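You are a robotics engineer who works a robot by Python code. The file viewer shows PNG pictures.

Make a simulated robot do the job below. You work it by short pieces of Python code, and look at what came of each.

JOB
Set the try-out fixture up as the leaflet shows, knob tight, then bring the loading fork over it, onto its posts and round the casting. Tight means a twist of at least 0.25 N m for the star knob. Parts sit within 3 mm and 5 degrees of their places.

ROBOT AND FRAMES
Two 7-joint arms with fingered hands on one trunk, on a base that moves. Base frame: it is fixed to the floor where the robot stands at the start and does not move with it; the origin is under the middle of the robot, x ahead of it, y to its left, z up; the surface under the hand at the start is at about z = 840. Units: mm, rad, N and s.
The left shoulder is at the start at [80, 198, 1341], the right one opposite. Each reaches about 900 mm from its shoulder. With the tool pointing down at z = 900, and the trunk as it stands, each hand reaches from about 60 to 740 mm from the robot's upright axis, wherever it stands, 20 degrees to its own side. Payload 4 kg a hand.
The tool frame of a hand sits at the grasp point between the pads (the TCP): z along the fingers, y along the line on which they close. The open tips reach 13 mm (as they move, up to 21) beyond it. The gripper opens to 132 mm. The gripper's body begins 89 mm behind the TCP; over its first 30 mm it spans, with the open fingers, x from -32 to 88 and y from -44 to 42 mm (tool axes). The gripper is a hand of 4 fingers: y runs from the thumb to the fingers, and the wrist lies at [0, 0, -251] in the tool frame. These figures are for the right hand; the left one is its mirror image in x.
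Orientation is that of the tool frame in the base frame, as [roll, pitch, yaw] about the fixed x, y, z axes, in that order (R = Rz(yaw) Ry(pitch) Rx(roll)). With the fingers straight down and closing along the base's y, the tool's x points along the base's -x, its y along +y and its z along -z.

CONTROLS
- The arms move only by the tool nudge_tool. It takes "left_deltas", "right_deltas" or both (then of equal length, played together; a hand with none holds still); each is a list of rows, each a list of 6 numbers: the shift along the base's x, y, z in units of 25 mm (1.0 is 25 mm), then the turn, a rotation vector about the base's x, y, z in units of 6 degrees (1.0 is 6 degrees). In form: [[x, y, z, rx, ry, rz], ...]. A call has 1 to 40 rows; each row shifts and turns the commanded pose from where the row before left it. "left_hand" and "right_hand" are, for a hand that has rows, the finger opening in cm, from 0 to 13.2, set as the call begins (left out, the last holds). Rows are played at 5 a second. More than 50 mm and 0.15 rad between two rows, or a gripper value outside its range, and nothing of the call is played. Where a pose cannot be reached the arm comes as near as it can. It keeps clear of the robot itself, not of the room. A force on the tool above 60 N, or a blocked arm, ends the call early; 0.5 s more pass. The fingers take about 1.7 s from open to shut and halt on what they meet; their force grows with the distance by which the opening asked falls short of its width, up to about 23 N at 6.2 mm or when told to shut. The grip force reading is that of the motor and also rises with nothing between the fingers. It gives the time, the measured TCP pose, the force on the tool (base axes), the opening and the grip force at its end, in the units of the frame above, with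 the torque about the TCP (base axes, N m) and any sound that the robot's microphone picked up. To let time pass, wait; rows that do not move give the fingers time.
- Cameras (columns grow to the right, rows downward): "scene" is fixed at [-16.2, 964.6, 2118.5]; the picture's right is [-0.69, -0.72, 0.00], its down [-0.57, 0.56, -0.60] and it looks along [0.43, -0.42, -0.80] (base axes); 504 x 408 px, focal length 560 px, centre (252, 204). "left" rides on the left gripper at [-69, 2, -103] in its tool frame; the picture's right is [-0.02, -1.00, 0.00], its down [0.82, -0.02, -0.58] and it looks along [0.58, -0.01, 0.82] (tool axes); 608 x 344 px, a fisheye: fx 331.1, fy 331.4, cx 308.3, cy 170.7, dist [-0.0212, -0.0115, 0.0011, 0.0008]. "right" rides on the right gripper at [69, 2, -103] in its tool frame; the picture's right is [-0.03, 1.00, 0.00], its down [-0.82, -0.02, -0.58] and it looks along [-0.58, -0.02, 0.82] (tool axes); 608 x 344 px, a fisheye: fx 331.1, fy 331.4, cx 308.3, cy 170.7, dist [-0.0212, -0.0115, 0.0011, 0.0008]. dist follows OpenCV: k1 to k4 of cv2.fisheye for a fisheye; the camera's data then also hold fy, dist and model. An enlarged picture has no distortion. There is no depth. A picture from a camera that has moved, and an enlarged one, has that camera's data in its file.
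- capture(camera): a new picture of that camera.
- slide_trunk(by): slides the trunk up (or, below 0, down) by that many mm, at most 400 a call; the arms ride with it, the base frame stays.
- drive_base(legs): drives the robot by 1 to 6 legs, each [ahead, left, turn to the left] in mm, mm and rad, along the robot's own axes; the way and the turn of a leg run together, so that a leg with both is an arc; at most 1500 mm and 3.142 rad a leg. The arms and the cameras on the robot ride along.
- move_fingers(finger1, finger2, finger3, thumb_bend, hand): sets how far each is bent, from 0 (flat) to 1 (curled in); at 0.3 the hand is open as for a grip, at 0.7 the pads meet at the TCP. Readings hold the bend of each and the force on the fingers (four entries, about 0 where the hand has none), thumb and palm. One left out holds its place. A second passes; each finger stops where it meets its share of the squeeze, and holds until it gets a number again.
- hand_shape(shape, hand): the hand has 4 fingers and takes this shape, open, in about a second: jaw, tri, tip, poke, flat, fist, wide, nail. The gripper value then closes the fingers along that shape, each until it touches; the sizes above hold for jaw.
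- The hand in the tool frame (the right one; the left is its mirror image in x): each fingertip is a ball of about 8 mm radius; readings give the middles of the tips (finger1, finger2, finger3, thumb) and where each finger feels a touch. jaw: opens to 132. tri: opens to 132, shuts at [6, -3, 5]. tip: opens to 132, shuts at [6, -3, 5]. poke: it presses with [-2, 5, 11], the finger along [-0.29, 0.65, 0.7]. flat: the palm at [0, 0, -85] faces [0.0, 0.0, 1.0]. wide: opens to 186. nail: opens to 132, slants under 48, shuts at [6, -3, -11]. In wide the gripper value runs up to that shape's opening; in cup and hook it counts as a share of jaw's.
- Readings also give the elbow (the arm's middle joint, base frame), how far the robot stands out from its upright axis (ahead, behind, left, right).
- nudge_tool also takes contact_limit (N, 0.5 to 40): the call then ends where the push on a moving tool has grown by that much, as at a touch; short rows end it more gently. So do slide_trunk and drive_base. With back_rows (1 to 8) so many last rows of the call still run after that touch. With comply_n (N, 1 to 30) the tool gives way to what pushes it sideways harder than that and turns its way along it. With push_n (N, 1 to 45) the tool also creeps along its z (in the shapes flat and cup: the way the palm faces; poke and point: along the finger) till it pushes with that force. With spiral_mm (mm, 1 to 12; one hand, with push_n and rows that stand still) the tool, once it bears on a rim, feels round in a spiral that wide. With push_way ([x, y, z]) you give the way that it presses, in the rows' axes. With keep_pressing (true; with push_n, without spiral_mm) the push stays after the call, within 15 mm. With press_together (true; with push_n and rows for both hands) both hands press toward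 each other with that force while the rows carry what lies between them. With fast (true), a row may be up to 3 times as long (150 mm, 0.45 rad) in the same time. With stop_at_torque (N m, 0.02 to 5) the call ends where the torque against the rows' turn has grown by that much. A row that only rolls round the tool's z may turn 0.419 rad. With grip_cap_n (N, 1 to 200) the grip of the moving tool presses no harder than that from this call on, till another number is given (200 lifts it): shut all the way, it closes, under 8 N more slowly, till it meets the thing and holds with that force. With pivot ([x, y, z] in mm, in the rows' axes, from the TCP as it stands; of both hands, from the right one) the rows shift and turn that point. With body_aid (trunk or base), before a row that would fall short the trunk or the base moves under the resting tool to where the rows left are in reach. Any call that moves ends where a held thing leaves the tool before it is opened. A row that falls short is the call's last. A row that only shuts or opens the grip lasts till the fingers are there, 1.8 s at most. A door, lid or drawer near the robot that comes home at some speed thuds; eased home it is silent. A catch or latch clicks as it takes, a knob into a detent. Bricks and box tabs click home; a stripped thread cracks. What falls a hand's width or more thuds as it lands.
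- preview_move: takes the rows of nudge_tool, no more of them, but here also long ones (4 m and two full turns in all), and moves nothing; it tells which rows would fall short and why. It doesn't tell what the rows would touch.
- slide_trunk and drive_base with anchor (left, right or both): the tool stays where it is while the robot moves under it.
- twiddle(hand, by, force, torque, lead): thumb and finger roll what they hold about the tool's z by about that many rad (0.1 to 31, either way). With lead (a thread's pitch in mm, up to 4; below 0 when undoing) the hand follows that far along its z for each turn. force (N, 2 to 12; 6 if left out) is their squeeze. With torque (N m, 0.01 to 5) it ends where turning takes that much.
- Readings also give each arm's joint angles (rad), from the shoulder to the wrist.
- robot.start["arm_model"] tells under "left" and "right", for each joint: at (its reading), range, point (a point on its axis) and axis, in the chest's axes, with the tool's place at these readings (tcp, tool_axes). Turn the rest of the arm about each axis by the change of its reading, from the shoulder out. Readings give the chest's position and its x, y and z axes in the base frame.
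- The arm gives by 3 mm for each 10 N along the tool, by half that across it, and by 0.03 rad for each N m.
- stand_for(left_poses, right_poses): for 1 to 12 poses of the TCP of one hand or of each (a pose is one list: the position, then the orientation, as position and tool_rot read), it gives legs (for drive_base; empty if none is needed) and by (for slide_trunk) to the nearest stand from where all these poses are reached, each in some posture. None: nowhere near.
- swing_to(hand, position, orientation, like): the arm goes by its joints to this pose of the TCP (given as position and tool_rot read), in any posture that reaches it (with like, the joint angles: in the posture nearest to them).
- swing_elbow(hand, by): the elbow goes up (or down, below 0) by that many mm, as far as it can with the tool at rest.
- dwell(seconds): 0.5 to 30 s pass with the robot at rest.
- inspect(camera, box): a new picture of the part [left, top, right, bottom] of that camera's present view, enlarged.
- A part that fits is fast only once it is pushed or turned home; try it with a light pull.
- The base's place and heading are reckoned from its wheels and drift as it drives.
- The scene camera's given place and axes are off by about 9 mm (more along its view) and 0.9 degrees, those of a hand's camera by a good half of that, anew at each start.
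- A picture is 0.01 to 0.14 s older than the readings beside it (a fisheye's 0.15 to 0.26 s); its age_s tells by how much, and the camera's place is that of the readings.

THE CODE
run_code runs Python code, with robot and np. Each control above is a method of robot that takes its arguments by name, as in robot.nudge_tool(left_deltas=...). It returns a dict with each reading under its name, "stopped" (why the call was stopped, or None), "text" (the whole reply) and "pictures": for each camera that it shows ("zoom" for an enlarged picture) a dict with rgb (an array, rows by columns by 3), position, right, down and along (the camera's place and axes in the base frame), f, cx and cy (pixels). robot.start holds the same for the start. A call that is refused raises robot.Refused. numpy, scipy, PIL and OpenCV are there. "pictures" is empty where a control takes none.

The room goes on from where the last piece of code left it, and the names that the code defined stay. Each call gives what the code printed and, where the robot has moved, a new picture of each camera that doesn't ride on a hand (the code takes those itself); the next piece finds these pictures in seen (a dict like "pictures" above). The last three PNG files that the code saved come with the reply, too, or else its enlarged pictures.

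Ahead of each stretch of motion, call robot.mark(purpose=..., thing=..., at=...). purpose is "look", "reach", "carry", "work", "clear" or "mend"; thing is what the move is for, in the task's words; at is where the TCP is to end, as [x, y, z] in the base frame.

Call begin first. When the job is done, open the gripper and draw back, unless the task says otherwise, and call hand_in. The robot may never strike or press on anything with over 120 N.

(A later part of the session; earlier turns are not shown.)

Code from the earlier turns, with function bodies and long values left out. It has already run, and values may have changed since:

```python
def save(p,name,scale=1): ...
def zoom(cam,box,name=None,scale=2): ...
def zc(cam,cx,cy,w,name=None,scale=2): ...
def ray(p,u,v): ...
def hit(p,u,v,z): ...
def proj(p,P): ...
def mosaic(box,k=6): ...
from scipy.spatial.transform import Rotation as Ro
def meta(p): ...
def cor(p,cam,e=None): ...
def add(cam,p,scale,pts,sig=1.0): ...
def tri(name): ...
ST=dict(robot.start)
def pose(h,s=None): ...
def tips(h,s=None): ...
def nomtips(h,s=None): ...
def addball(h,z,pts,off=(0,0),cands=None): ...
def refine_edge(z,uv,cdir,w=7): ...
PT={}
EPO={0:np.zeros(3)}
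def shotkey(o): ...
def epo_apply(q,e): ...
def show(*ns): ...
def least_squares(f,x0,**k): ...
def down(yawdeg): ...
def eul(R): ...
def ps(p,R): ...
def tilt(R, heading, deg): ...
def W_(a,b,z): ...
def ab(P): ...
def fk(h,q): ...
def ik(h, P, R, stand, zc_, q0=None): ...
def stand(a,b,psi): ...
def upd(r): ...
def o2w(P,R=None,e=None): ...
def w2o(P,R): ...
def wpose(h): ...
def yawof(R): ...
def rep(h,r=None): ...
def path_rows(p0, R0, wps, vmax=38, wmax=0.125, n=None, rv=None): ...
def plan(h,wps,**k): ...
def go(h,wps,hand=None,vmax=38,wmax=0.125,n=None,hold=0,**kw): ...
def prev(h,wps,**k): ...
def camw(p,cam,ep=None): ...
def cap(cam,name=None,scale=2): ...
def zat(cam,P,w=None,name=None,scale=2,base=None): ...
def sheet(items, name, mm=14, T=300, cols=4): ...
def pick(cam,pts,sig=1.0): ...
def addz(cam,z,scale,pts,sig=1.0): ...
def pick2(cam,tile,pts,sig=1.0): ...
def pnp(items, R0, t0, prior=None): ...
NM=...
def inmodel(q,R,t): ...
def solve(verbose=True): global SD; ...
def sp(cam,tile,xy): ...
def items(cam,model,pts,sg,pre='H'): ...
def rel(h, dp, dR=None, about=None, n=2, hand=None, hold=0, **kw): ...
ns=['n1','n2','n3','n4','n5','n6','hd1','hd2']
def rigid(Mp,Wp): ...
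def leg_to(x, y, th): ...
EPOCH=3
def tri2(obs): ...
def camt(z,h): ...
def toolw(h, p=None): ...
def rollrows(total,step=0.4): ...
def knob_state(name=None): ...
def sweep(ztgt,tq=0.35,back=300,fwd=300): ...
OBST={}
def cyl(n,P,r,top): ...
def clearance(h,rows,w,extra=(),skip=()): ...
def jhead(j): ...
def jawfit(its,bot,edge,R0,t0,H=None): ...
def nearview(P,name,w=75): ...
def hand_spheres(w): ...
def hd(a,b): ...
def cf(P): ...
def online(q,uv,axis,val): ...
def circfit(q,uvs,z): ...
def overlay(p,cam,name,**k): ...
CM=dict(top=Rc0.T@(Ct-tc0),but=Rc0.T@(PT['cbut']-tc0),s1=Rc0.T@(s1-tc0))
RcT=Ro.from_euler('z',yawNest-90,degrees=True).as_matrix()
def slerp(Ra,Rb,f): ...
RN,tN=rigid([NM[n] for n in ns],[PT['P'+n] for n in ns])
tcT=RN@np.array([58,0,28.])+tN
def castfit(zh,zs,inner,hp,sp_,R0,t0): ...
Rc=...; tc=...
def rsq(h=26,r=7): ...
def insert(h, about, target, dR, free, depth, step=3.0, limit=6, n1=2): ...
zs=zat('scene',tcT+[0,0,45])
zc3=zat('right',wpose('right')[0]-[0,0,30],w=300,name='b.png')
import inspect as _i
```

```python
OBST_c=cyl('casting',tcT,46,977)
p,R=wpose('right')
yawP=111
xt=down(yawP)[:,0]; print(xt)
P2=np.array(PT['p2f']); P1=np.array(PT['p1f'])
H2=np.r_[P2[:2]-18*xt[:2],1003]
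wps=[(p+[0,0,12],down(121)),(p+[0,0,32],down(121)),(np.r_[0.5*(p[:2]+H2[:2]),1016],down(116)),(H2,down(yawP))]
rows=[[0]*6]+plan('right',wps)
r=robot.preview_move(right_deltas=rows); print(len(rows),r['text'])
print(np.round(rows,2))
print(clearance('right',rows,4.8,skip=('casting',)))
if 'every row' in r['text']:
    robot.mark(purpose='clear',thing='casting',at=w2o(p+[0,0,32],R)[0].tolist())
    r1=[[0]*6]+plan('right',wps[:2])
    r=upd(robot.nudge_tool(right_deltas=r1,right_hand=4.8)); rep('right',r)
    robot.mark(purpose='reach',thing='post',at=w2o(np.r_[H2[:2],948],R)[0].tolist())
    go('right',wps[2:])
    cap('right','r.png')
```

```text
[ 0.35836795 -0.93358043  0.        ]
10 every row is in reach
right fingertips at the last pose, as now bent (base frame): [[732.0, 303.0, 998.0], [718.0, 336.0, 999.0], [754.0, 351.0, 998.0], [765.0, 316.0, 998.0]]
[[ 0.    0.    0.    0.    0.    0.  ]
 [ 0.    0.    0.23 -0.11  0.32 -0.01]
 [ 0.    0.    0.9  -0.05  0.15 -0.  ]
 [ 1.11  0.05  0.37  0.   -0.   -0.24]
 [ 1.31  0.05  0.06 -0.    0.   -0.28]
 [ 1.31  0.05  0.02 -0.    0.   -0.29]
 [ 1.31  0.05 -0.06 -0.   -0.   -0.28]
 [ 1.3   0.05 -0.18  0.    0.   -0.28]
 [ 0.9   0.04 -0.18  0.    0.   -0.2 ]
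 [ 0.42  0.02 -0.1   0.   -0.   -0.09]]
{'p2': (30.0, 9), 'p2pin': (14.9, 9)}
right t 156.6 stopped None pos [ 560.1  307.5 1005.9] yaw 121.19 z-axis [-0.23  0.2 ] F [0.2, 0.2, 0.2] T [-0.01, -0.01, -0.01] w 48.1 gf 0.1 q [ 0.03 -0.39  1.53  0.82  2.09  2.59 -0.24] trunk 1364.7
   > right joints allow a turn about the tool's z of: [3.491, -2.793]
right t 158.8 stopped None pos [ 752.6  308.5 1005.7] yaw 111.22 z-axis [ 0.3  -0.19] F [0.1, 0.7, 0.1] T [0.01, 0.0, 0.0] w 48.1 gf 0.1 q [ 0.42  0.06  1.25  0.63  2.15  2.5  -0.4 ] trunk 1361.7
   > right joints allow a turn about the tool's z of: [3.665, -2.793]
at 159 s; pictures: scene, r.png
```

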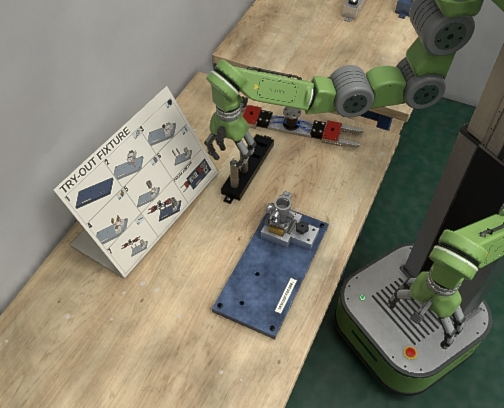

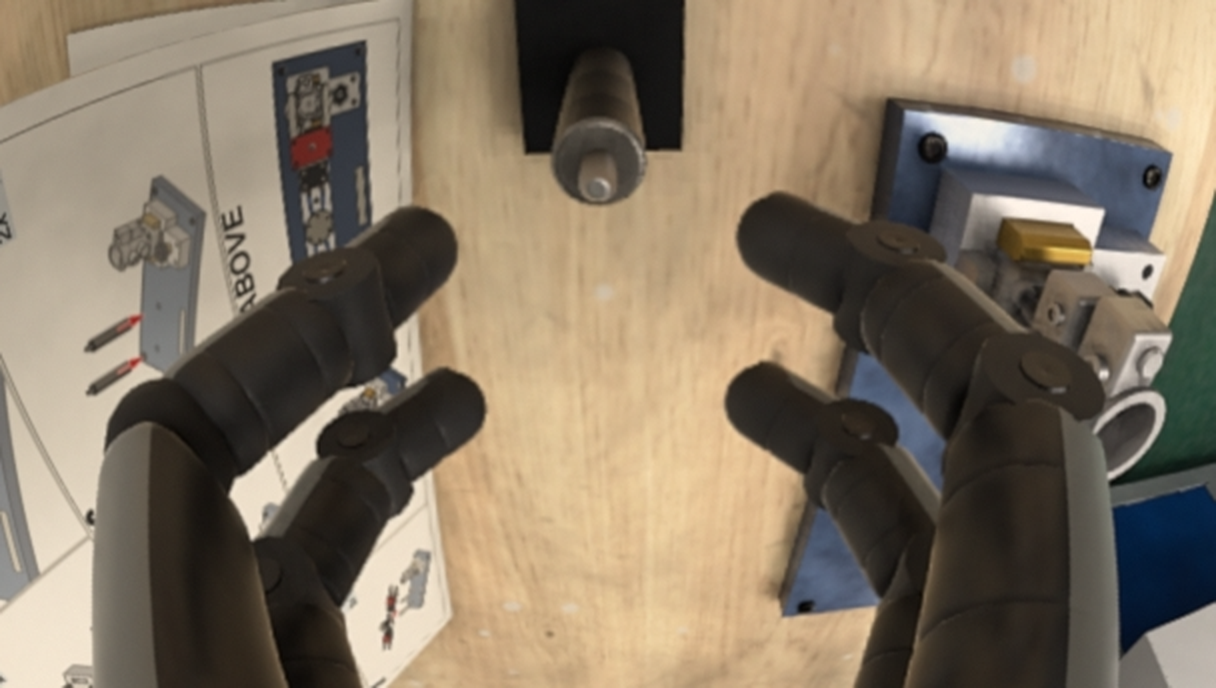

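```python
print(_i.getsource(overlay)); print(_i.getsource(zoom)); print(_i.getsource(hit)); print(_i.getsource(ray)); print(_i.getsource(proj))
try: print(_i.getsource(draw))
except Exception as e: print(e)
def ring(P,r,n=48):
    t=np.linspace(0,2*np.pi,n); return np.array(P)+np.stack([r*np.cos(t),r*np.sin(t),0*t],1)
z=zoom('right',[240,0,360,110],'z1.png',1); z['ep']=EPOCH
print(z['rgb'].shape,z['f'],z['cx'],z['cy'])
zp2=z
zs=zat('scene',P2+[0,0,-30],w=70,name='z2.png',scale=2)
print(PT['p2f'],PT['p2t'],PT['p1f'],PT['p1t'])
```

```text
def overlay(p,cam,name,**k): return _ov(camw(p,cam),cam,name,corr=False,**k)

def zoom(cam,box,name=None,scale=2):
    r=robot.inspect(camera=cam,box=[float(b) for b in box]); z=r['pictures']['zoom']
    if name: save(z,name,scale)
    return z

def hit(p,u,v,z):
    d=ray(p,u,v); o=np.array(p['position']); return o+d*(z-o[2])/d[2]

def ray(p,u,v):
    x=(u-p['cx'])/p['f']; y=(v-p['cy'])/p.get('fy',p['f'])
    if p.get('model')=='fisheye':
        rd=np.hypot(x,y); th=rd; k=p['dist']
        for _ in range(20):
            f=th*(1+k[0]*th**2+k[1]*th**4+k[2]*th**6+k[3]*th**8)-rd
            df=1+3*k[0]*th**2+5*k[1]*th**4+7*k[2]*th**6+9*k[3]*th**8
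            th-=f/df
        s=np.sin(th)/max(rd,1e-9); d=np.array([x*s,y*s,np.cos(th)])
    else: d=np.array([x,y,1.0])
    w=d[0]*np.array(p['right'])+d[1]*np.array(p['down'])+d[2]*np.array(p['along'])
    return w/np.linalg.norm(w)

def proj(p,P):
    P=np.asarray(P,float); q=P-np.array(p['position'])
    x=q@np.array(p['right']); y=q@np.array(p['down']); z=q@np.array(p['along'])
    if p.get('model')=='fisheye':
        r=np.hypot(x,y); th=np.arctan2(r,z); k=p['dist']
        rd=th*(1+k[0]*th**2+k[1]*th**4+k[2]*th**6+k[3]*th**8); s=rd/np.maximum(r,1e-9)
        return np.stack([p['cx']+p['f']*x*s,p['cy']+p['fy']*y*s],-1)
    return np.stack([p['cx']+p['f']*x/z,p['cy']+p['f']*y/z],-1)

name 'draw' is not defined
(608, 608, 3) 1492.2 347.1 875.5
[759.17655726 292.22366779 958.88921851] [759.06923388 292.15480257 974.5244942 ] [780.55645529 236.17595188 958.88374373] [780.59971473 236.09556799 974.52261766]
at 159 s; pictures: z1.png, z2.png
```

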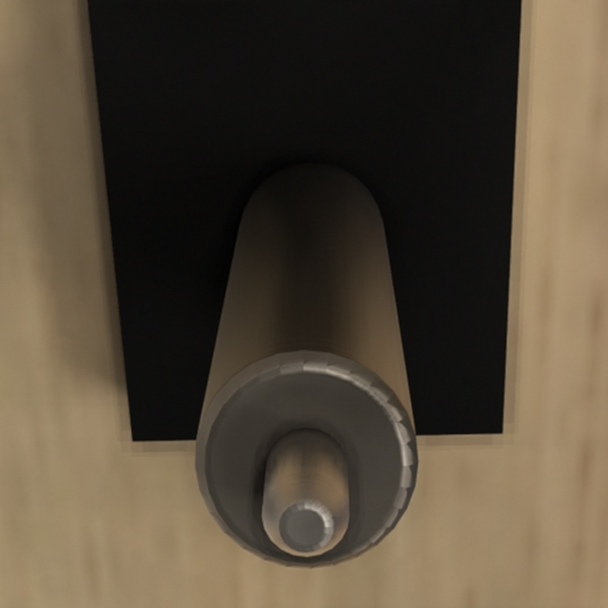

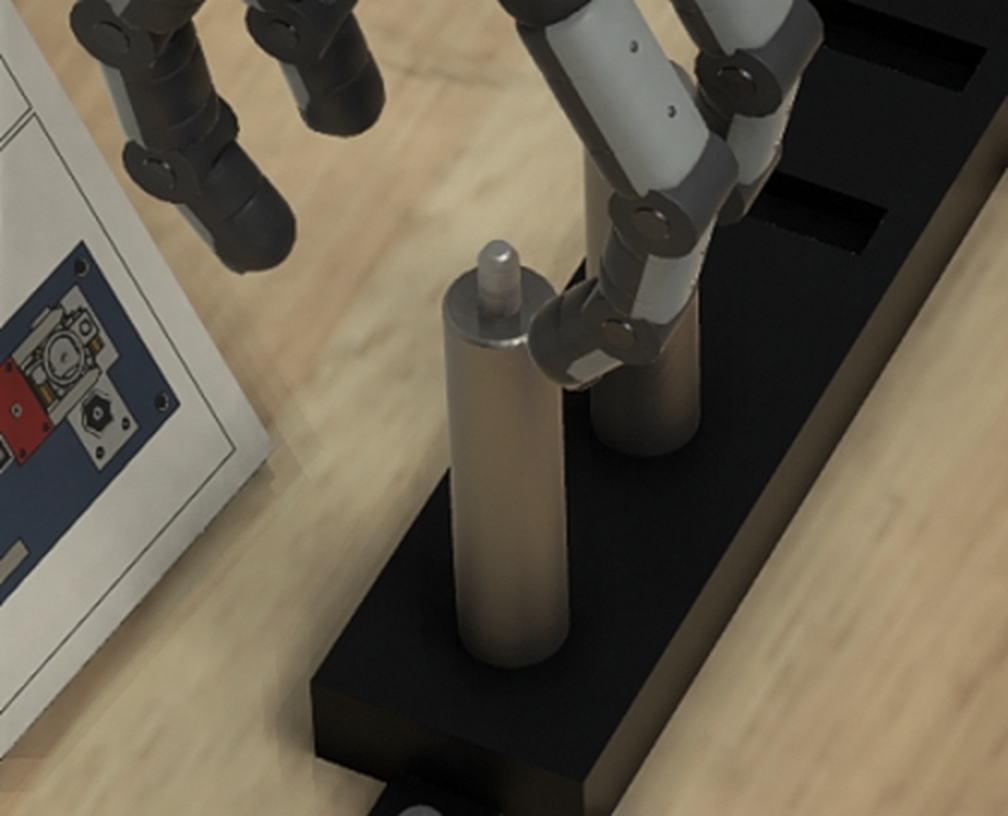

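```python
q=camw(zp2,'right')
print('pred top',proj(q,P2),'pin',proj(q,PT['p2t']),'base',proj(q,np.r_[P2[:2],864.7]))
print('top',hit(q,307,459,958.4),'pin',hit(q,303,527,974.5))
print('dia',np.linalg.norm(hit(q,196,459,958)-hit(q,418,459,958)))
print('base left/right/back',hit(q,242,222,864.7),hit(q,383,222,864.7),hit(q,313,162,864.7))
pw,Rw=wpose('right'); pt_,Rt_=toolw('right',zp2); print(pw,pt_,yawof(Rt_),np.degrees(Rt_[:2,2]))
c=hit(q,307,459,958.4); print('in tool',Rt_.T@(c-pt_))
print(ST['right_fingertips'])
```

```text
pred top [312.38278678 459.60174945] pin [312.52651353 520.36364062] base [316.86562569 239.8370943 ]
top [759.63983459 292.50976871 958.4       ] pin [759.66552701 293.03761932 974.5       ]
dia 21.832326752742933
base left/right/back [770.44688004 293.61687416 864.7       ] [750.75282031 286.55867819 864.7       ] [763.20179854 282.36481388 864.7       ]
[ 752.61446121  308.49092321 1005.7       ] [ 753.29545705  308.71350339 1006.53483514] 111.16453167009863 [ 0.26602125 -0.23004523]
in tool [17.14019949  0.07265374 48.22844369]
[[17.6, 32.1, 4.1], [-17.9, 32.2, 5.2], [-18.4, -32.3, 5.1], [17.6, -32.3, 4.6]]
at 159 s; pictures: none, as the robot has not moved
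```

```python
pw,Rw=wpose('right')
loc=Rt_.T@(c-pt_)
cpost=pw+Rw@loc   # post top in the frame of the readings
G=np.r_[cpost[:2]-17.8*xt[:2],949]
print(G)
robot.mark(purpose='reach',thing='post',at=w2o(G,Rw)[0].tolist())
go('right',[(G,down(yawP))],vmax=20,contact_limit=8)
z=zoom('right',[230,60,390,220],'z1.png',1); z['ep']=EPOCH; zg=z
```

```text
[752.621146   308.94272316 949.        ]
right t 161.4 stopped None pos [753.1 309.8 948.8] yaw 110.88 z-axis [-0.12 -0.11] F [-0.1, 0.1, 0.1] T [0.04, 0.02, 0.03] w 48.1 gf 0.1 q [ 0.43  0.06  1.06  0.72  2.28  2.34 -0.27] trunk 1361.7
   > right joints allow a turn about the tool's z of: [3.665, -2.967]
at 161 s; pictures: scene, z1.png
```

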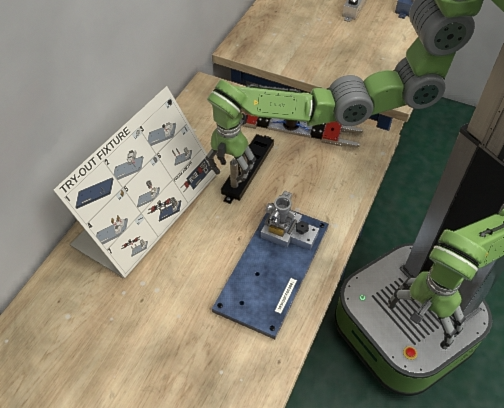

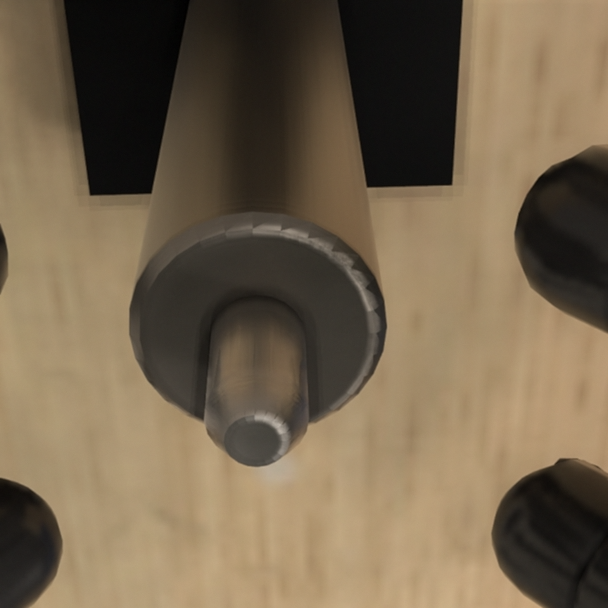

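```python
q=camw(zg,'right'); pt_,Rt_=toolw('right',zg)
c=hit(q,258,322,958.0); print(c,'in tool',Rt_.T@(c-pt_),'dia',np.linalg.norm(hit(q,130,322,958)-hit(q,386,322,958)))
c2=hit(q,253,441,974.5); print(c2,'pin in tool',Rt_.T@(c2-pt_))
```

```text
[759.83221717 291.73001552 958.        ] in tool [18.06130162 -0.10659099 -8.68043004] dia 21.55662110759598
[759.89759087 292.10331399 974.5       ] pin in tool [ 17.76126544  -0.28683524 -25.1810699 ]
at 161 s; pictures: none, as the robot has not moved
```

```python
r=upd(robot.nudge_tool(right_deltas=[[0]*6],right_hand=0)); rep('right',r)
print(ST['right_fingertips'],ST['right_finger forces'],ST['right_bend'],ST.get('right_touch'))
cap('right','r.png')
z=zoom('right',[230,60,390,220],'z1.png',1); z['ep']=EPOCH; zg2=z
```

```text
right t 163.1 stopped None pos [753.  309.6 948.6] yaw 110.88 z-axis [-0.01 -0.07] F [0.3, -0.3, 0.2] T [0.01, -0.01, 0.02] w 16.4 gf 0.0 q [ 0.43  0.06  1.06  0.72  2.28  2.34 -0.27] trunk 1361.7
   > right joints allow a turn about the tool's z of: [3.665, -2.967]
[[17.9, 18.0, 6.2], [-17.6, 15.7, 4.9], [-18.5, -10.8, 5.3], [18.5, -19.2, 6.5]] [0.5, 0.0, 0.0, 0.0, 0.2, 0.1] [0.64, 0.66, 0.68, 0.64] [[16.8, 10.6, 6.3], None, None, None]
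at 163 s; pictures: scene, r.png, z1.png
```

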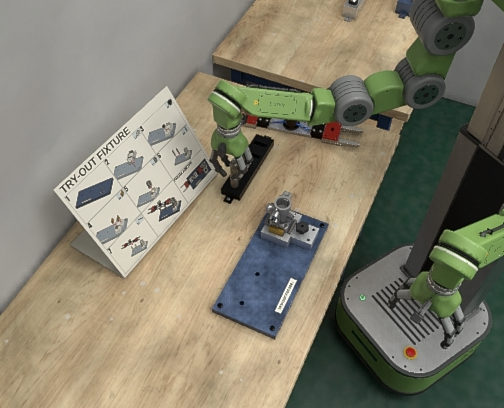

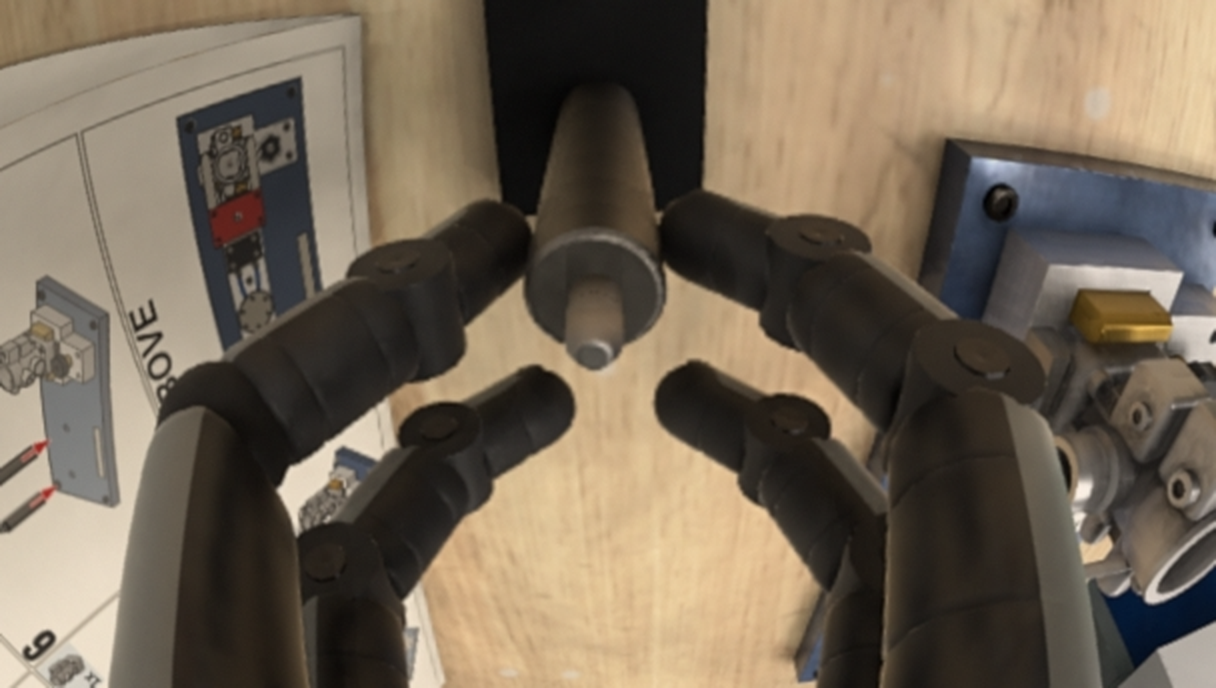

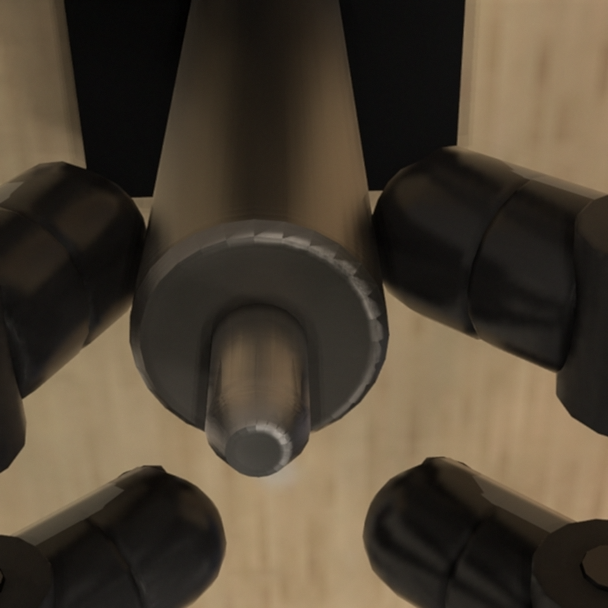

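```python
r=upd(robot.dwell(seconds=0.8)); rep('right',r)
print(ST['right_fingertips'],ST['right_finger forces'],ST['right_bend'],ST.get('right_touch'))
z=zoom('right',[230,60,390,220],'z1.png',1); z['ep']=EPOCH; zg2=z
```

```text
right t 163.9 stopped None pos [754.1 310.7 947.3] yaw 110.88 z-axis [-0.12 -0.11] F [-1.0, -0.3, 0.1] T [-0.02, -0.03, 0.02] w 11.4 gf 19.8 q [ 0.43  0.06  1.06  0.72  2.28  2.34 -0.27] trunk 1361.6
[[17.6, 14.1, 5.7], [-17.9, 5.9, 5.3], [-18.8, -3.9, 4.9], [17.5, -15.2, 4.1]] [13.1, 0.0, 0.0, 0.0, 12.9, 0.1] [0.66, 0.71, 0.72, 0.64] [[16.7, 9.3, 5.4], None, None, [17.4, -11.0, 5.7]]
at 164 s; pictures: scene, z1.png
```

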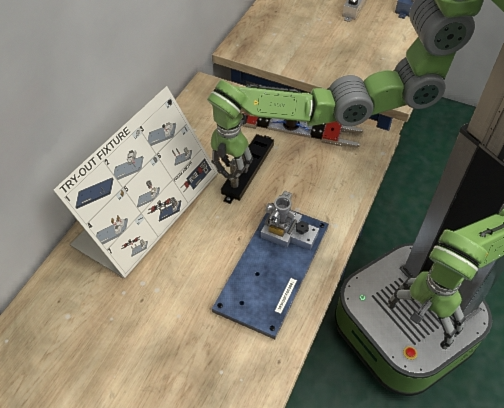

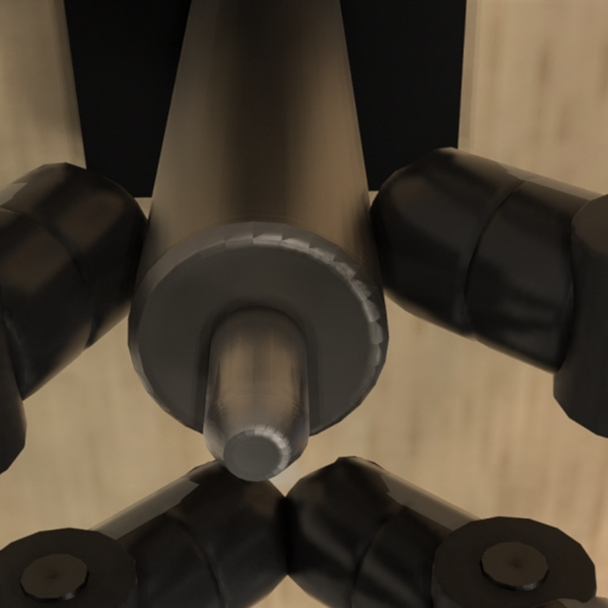

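```python
pw,Rw=wpose('right')
h1=np.array(PT['h1']); h2=np.array(PT['h2']); print(h1,h2)
Hh=np.r_[h1[:2]-17.5*xt[:2],978]
p0=np.array([753.2,309.8,948.5])
wps=[(pw+[0,0,40],Rw),(np.r_[pw[:2]+0.12*(Hh[:2]-pw[:2]),997],down(yawP)),(np.r_[pw[:2]+0.85*(Hh[:2]-pw[:2]),993],down(yawP)),(Hh,down(yawP))]
rr=prev('right',wps)
if 'every row' in rr['text']:
    robot.mark(purpose='carry',thing='post',at=w2o(np.r_[Hh[:2],944],Rw)[0].tolist())
    r=rel('right',[0,0,36],n=4)
    print(ST['right_fingertips'],ST['right_finger forces'])
    z=zoom('right',[230,0,390,220],'z1.png',1); z['ep']=EPOCH; zl=z
    zs=zat('scene',np.r_[P2[:2],930],w=70,name='z2.png',scale=2)
```

```text
[475.1719296  532.22829538 859.68449581] [507.27606286 448.11348664 859.68317666]
13 rows: every row is in reach
right fingertips at the last pose, as now bent (base frame): [[443.0, 533.0, 974.0], [438.0, 570.0, 975.0], [447.0, 573.0, 975.0], [472.0, 545.0, 975.0]]
right t 165.2 stopped None pos [753.7 307.6 984.1] yaw 110.88 z-axis [-0.05  0.04] F [0.0, 0.3, -3.4] T [0.08, 0.06, 0.01] w 11.0 gf 22.9 q [ 0.43  0.06  1.16  0.7   2.18  2.48 -0.37] trunk 1359.3
   > right joints allow a turn about the tool's z of: [3.665, -2.793]
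[[17.6, 14.1, 5.7], [-18.5, 6.6, 3.7], [-18.3, -3.9, 3.7], [17.5, -15.2, 4.1]] [19.7, 0.1, 0.0, 0.1, 19.6, 0.0]
at 165 s; pictures: scene, z1.png, z2.png
```

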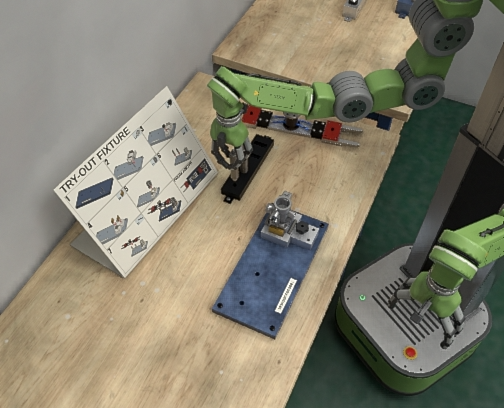

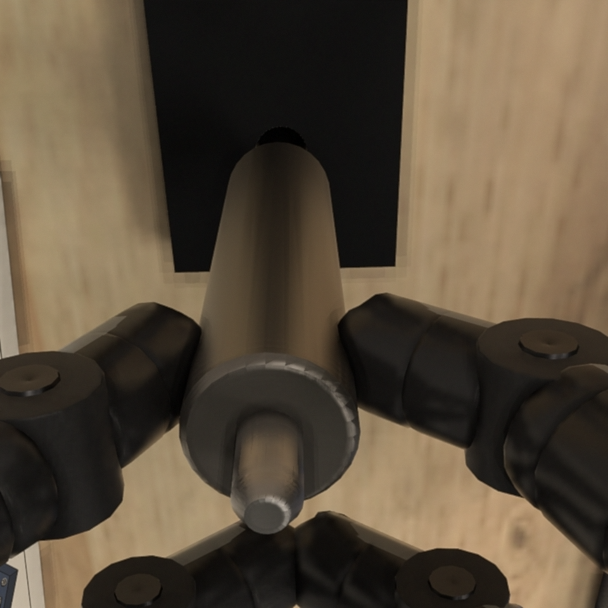

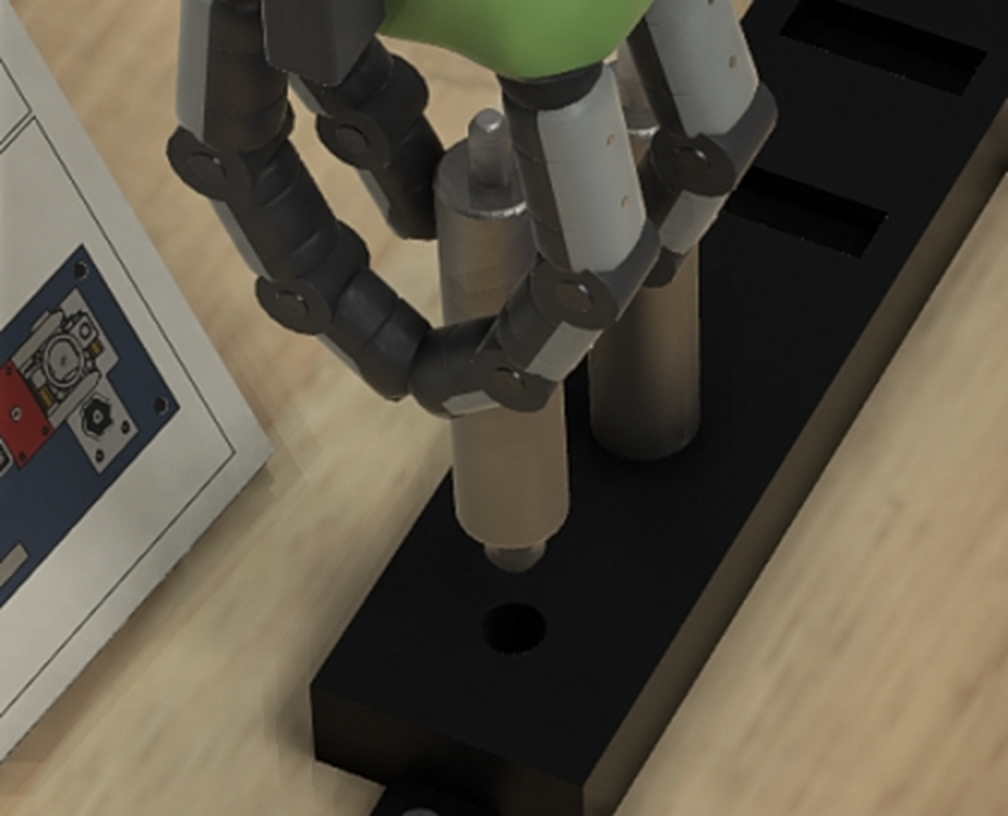

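```python
pw,Rw=wpose('right')
Hh=np.r_[h1[:2]-17.5*xt[:2],970]
wps=[(np.r_[pw[:2]+0.15*(Hh[:2]-pw[:2]),990],down(yawP)),(np.r_[pw[:2]+0.85*(Hh[:2]-pw[:2]),984],down(yawP)),(Hh,down(yawP))]
rr=prev('right',wps,vmax=32)
if 'every row' in rr['text']:
    go('right',wps,vmax=32)
    print(Hh,ST['right_fingertips'],ST['right_finger forces'])
    z=zoom('right',[230,0,390,220],'z1.png',1); z['ep']=EPOCH; zl=z
    zs=zat('scene',np.r_[h1[:2],915],w=64,name='z2.png',scale=2)
```

```text
14 rows: every row is in reach
right fingertips at the last pose, as now bent (base frame): [[443.0, 536.0, 966.0], [437.0, 572.0, 967.0], [446.0, 576.0, 967.0], [472.0, 548.0, 967.0]]
right t 168.6 stopped None pos [468.5 552.8 969.8] yaw 110.82 z-axis [0.01 0.07] F [-0.5, 0.8, -2.8] T [0.03, 0.0, 0.0] w 11.1 gf 22.4 q [-0.2   1.32 -0.14  0.32  2.57  1.81  0.65] trunk 1351.8
   > right joints allow a turn about the tool's z of: [2.269, -3.665]
[468.90049048 548.56595284 970.        ] [[17.6, 14.1, 5.7], [-18.5, 6.6, 3.7], [-18.3, -3.9, 3.7], [17.6, -14.8, 3.8]] [19.5, 0.0, 0.0, 0.1, 19.6, 0.0]
at 169 s; pictures: scene, z1.png, z2.png
```

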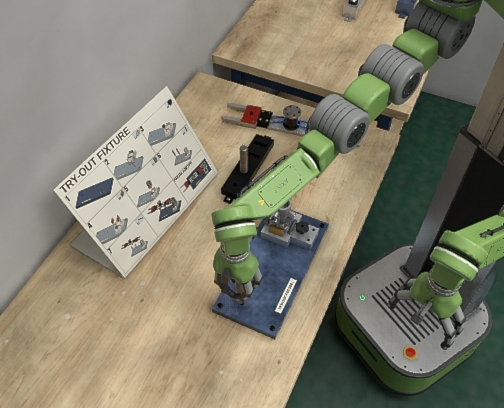

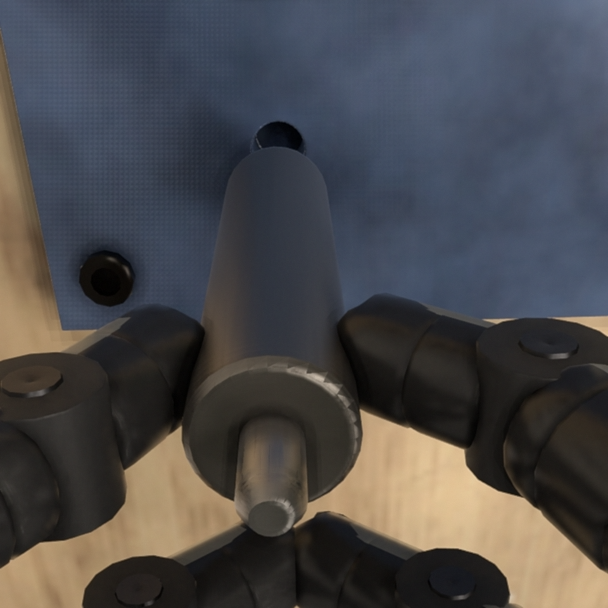

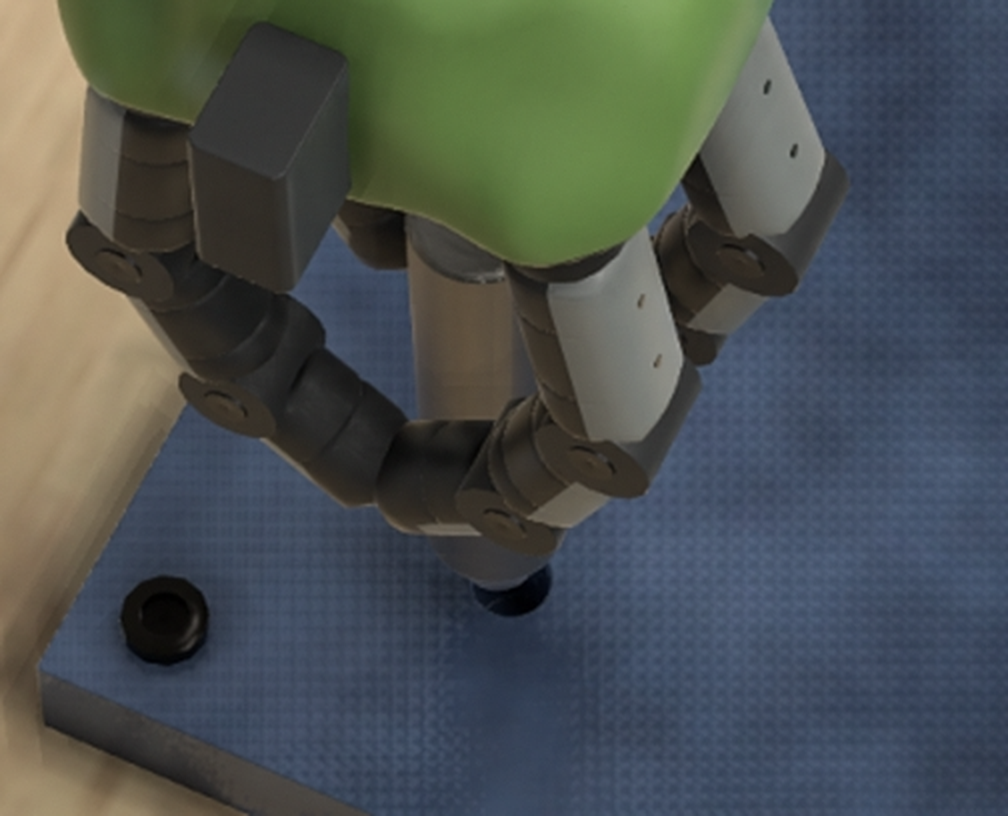

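```python
z=zoom('right',[270,25,330,85],'z1.png',1); z['ep']=EPOCH; zl2=z
zs2=zat('scene',np.r_[h1[:2],868],w=28,name='z2.png',scale=2)
q=camw(z,'right'); pt_,Rt_=toolw('right',z); print(pt_, proj(q,h1))
qq=camw(zl,'right'); c=hit(qq,272,432,pt_[2]+8.7); print('top',c,Rt_.T@(c-pt_), np.linalg.norm(hit(qq,183,432,pt_[2]+8.7)-hit(qq,362,432,pt_[2]+8.7)))
```

```text
[468.10320418 550.96309324 971.60240949] [306.329946   218.06857693]
top [473.65707186 536.94625375 980.30240949] [15.07504774 -0.17444385 -8.70170906] 22.013860642635898
at 169 s; pictures: z1.png, z2.png
```

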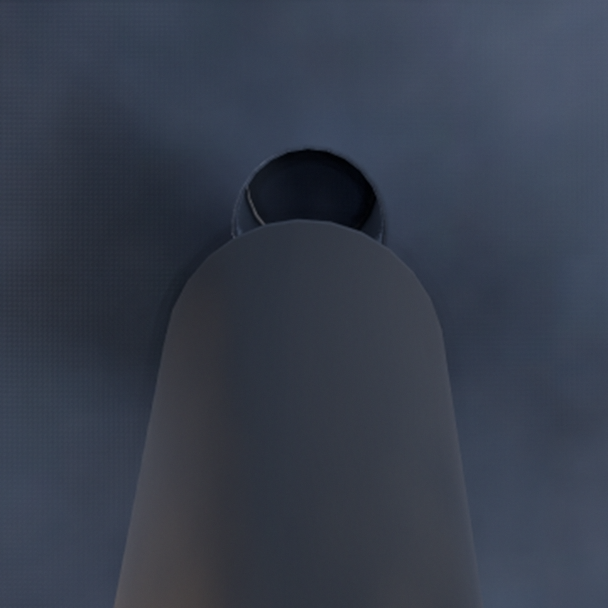

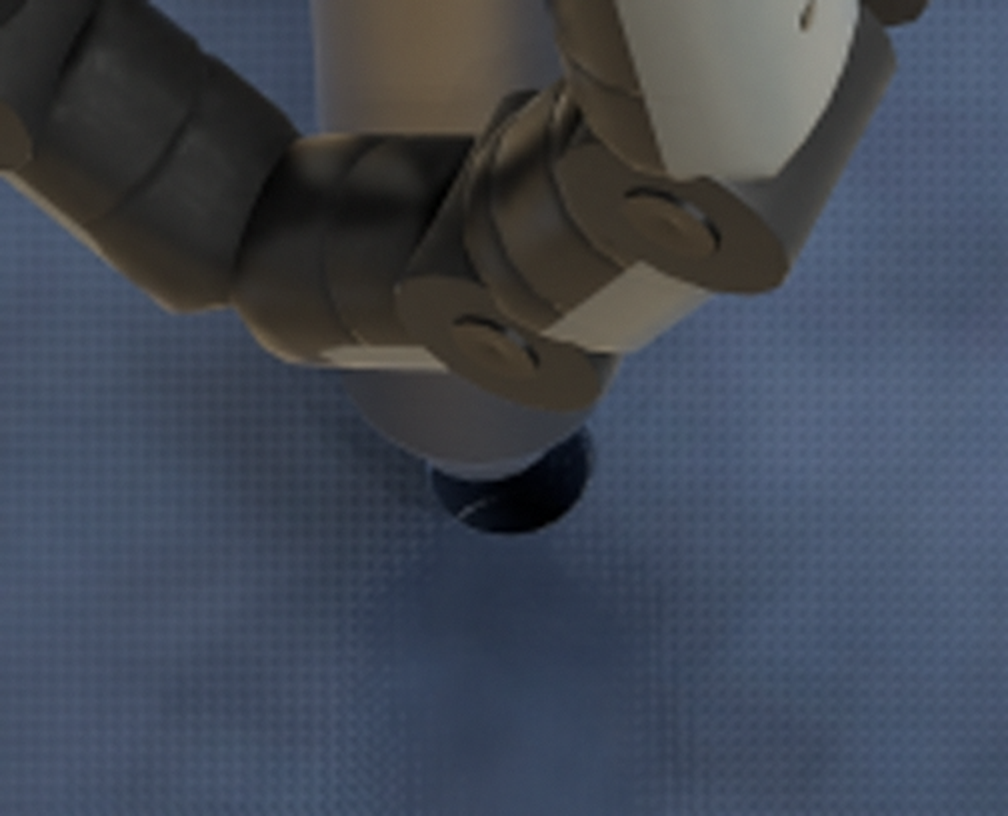

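```python
hc,hr,he=circfit(q,[(232,225),(238,197),(262,165),(308,148),(352,164),(378,196),(384,230)],859.6); print('hole',hc,hr,he)
for dz in (81,83.5,86):
    fc,fr,fe=circfit(q,[(178,298),(203,261),(242,235),(300,219),(365,233),(410,265),(432,300)],pt_[2]-dz); print(dz,'foot',fc,fr,fe,Rt_.T@(fc-pt_),'offset',fc-hc)
qs=camw(zs2,'scene')
print('scene hole',circfit(qs,[(862/2,470/2),(448/2*1,510/2),(508/2,534/2),(560/2,516/2),(590/2,470/2)][1:],859.6))
for zz in (885,887,889): print('scene foot',circfit(qs,[(350/2,390/2),(372/2,430/2),(410/2,455/2),(470/2,466/2),(530/2,455/2),(580/2,425/2),(606/2,385/2)],zz))
```

```text
hole [474.69433491 533.10523851 859.6       ] 6.608521364726789 0.04042668182963194
81 foot [473.91054419 535.64274737 890.60240949] 10.877261380857263 0.08707299341763886 [16.39153753 -0.10078447 80.99842921] offset [-0.78379072  2.53750887 31.00240949]
83.5 foot [473.68230299 536.35433782 888.10240949] 11.032025507070404 0.08831188758906805 [15.64557217 -0.14565113 83.49842475] offset [-1.01203192  3.24909931 28.50240949]
86 foot [473.45406178 537.06592826 885.60240949] 11.186789633270934 0.08955078173988973 [14.89960681 -0.19051779 85.99842028] offset [-1.24027312  3.96068975 26.00240949]
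scene hole (array([475.14822017, 532.1286987 , 859.6       ]), np.float64(6.30095479761436), np.float64(0.04281089049385667))
scene foot (array([474.0459174 , 535.95523507, 885.        ]), np.float64(10.396589095555992), np.float64(0.20255971685181606))
scene foot (array([473.25407976, 536.64915363, 887.        ]), np.float64(10.379458742265678), np.float64(0.20222596128913572))
scene foot (array([472.46224211, 537.34307218, 889.        ]), np.float64(10.362328388983801), np.float64(0.20189220572118494))
at 169 s; pictures: none, as the robot has not moved
```

```python
pw,Rw=wpose('right')
rr=prev('right',[(pw+[1.2,-3.6,-31],Rw)])
if 'every row' in rr['text']:
    r=insert('right',np.r_[fc[:2]*0,0]+np.array([473.6,536.6,886]),np.array([474.8,533.0]),np.eye(3),free=7,depth=24,step=3,limit=6)
    print(ST['right_fingertips'],ST['right_finger forces'])
    z=zoom('right',[230,0,390,220],'z1.png',1); z['ep']=EPOCH; zl=z
    zs=zat('scene',np.r_[h1[:2],890],w=50,name='z2.png',scale=2)
```

```text
2 rows: every row is in reach
right fingertips at the last pose, as now bent (base frame): [[445.0, 532.0, 935.0], [438.0, 568.0, 936.0], [448.0, 572.0, 936.0], [472.0, 544.0, 936.0]]
right t 170.8 stopped None pos [469.2 546.7 944.6] yaw 110.82 z-axis [0.01 0.07] F [0.2, -0.1, -1.6] T [0.03, 0.02, -0.02] w 11.1 gf 23.0 q [-0.2   1.31 -0.19  0.34  2.6   1.75  0.68] trunk 1348.9
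   > right hand out of reach, approached as far as the arm can: row 10 (row 10: the arm is stretched; short by 4.0 mm and 0.0 rad)
   > right joints allow a turn about the tool's z of: [2.269, -3.665]
[[17.6, 14.1, 5.7], [-18.5, 6.6, 3.7], [-18.3, -3.9, 3.7], [17.6, -14.8, 3.8]] [19.7, 0.0, 0.0, 0.0, 19.9, 0.0]
at 171 s; pictures: scene, z1.png, z2.png
```

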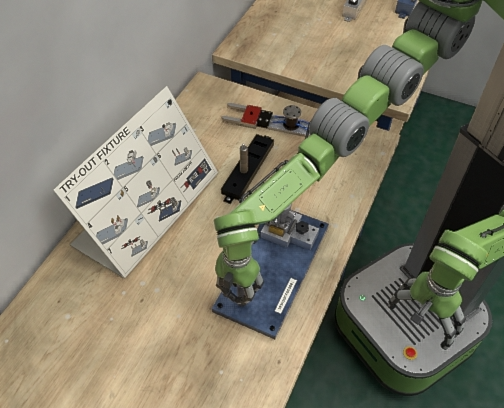

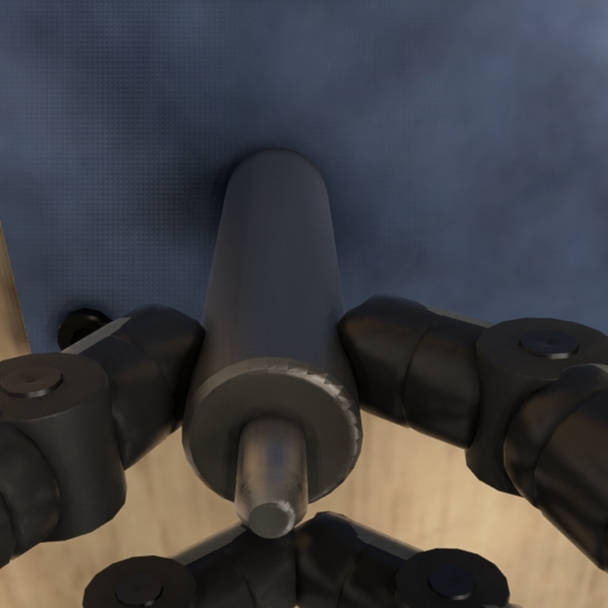

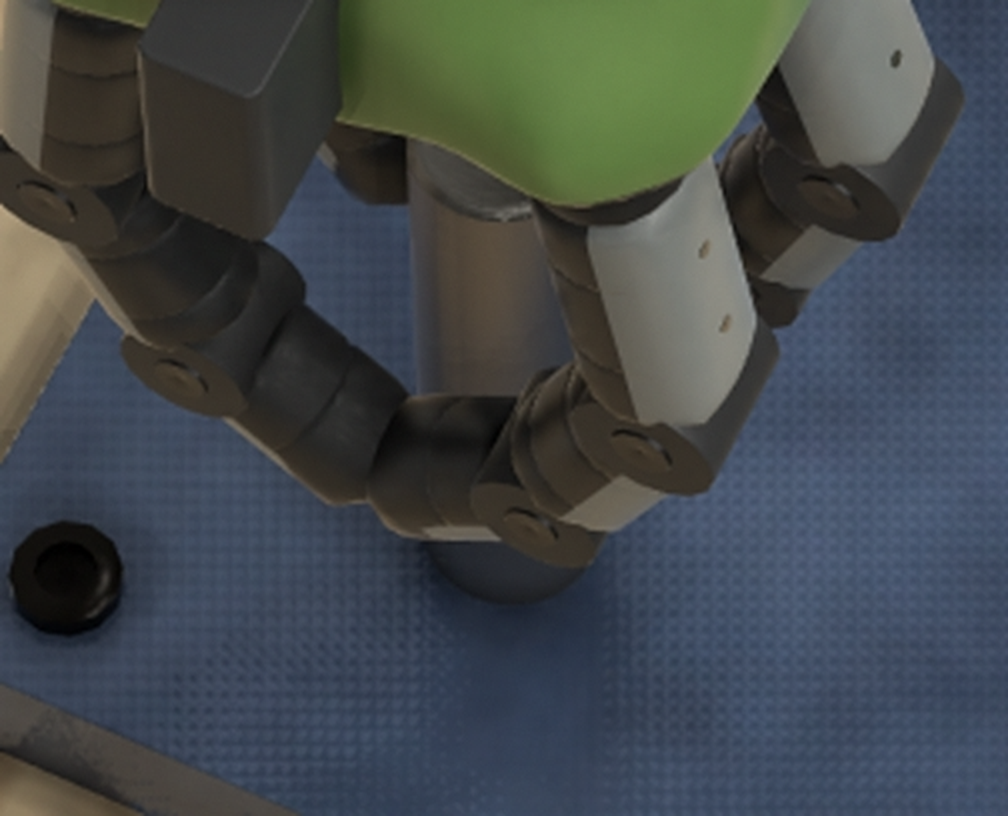

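```python
r=upd(robot.slide_trunk(by=-6,contact_limit=6)); rep('right',r)
print(ST['right_fingertips'],ST['right_finger forces'])
z=zoom('right',[230,0,390,220],'z1.png',1); z['ep']=EPOCH; zl=z
```

```text
right t 171.9 stopped the force on the tool changed by as much as was asked; the commanded pose is now the measured one pos [468.3 547.2 943.9] yaw 110.94 z-axis [-0.01 -0.07] F [0.1, -1.2, -1.0] T [0.0, 0.06, -0.03] w 11.2 gf 23.0 q [-0.2   1.33 -0.2   0.33  2.6   1.75  0.68] trunk 1349.2
   > heard: snap
   > stopped: the force on the tool changed by as much as was asked; the commanded pose is now the measured one
[[18.0, 14.4, 3.8], [-18.5, 6.6, 3.7], [-18.3, -3.9, 3.7], [17.6, -14.8, 3.8]] [21.5, 0.0, 0.1, 0.0, 21.0, 0.0]
at 172 s; pictures: scene, z1.png
```

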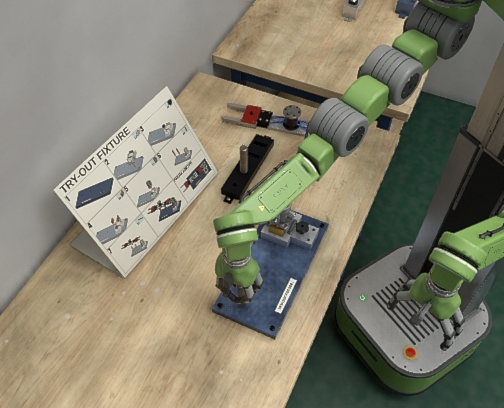

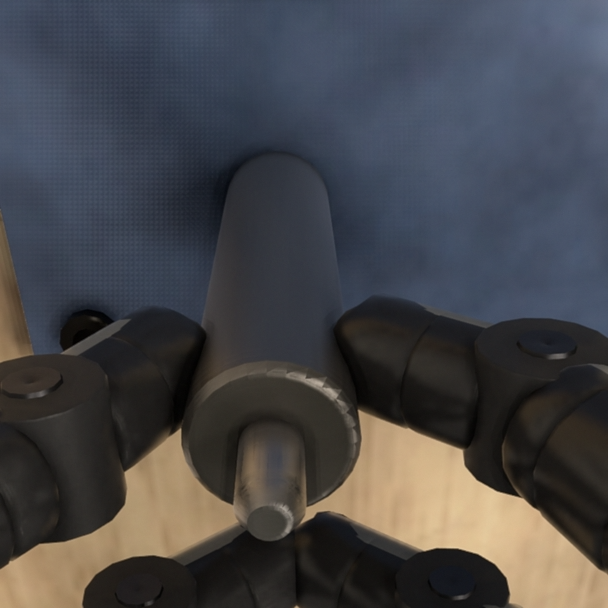

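```python
print([k for k in ST if 'heard' in k or 'sound' in k], ST.get('heard'))
zs=zat('scene',np.r_[h1[:2],890],w=50,scale=2)
overlay(zs,'scene','z2.png',lines=[ring(np.r_[h1[:2],859.6],11),ring(np.r_[h1[:2],954],11)])
for k in ('p2','p2pin'): OBST.pop(k,None)
cyl('post1',h1,11,955); cyl('post1pin',h1,4,971)
pw,Rw=wpose('right')
H1=np.r_[P1[:2]-17.8*xt[:2],1003]
wps=[(pw+[0,0,20],Rw),(pw+[0,0,48],Rw),(np.r_[pw[:2]+0.2*(H1[:2]-pw[:2]),1012],down(yawP)),(np.r_[pw[:2]+0.85*(H1[:2]-pw[:2]),1014],down(yawP)),(H1,down(yawP))]
rows=[[0]*6]+plan('right',wps)
rr=robot.preview_move(right_deltas=rows); print(len(rows),rr['text']); print(clearance('right',rows,4.4))
```

```text
['heard'] snap
16 every row is in reach
right fingertips at the last pose, as now bent (base frame): [[759.0, 245.0, 999.0], [752.0, 282.0, 999.0], [762.0, 285.0, 999.0], [787.0, 257.0, 999.0]]
{'p1': (30.0, 15), 'p1pin': (14.8, 15), 'post1': (-8.0, 0), 'post1pin': (-2.8, 0)}
at 172 s; pictures: scene, z2.png
```

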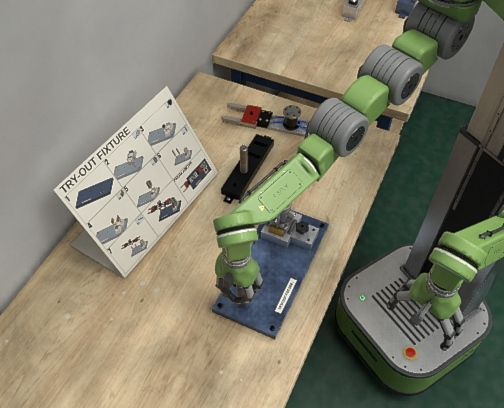

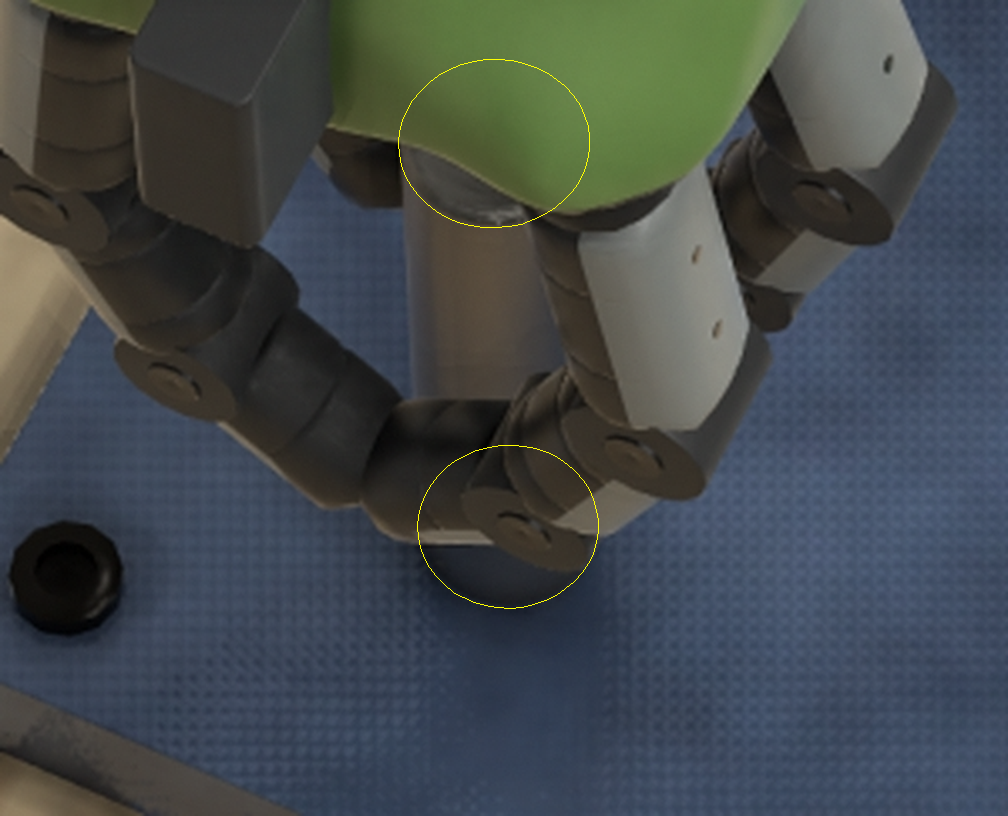

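```python
robot.mark(purpose='clear',thing='post',at=w2o(pw+[0,0,48],Rw)[0].tolist())
r=upd(robot.nudge_tool(right_deltas=[[0]*6]+plan('right',wps[:2]),right_hand=4.8)); rep('right',r)
robot.mark(purpose='reach',thing='post',at=w2o(np.r_[H1[:2],948],Rw)[0].tolist())
go('right',wps[2:])
z=zoom('right',[240,0,360,110],'z1.png',1); z['ep']=EPOCH; zp1=z
zs=zat('scene',np.r_[h1[:2],910],w=60,scale=2)
overlay(zs,'scene','z2.png',lines=[ring(np.r_[h1[:2],859.6],11),ring(np.r_[h1[:2],954],11)])
```

```text
right t 175.0 stopped None pos [470.8 546.  991.1] yaw 110.94 z-axis [0.04 0.14] F [0.0, 0.6, 0.4] T [0.01, 0.03, 0.0] w 48.2 gf 0.1 q [-0.2   1.18 -0.09  0.59  2.45  2.06  0.52] trunk 1358.5
   > right joints allow a turn about the tool's z of: [2.443, -3.665]
right t 178.7 stopped None pos [ 772.1  250.2 1003.5] yaw 110.94 z-axis [-0.01  0.12] F [0.8, -0.1, -0.3] T [0.01, 0.0, 0.01] w 48.2 gf 0.0 q [ 0.54 -0.02  1.01  1.06  1.89  2.81 -0.77] trunk 1377.2
   > right joints allow a turn about the tool's z of: [3.665, -2.618]
at 179 s; pictures: scene, z1.png, z2.png
```

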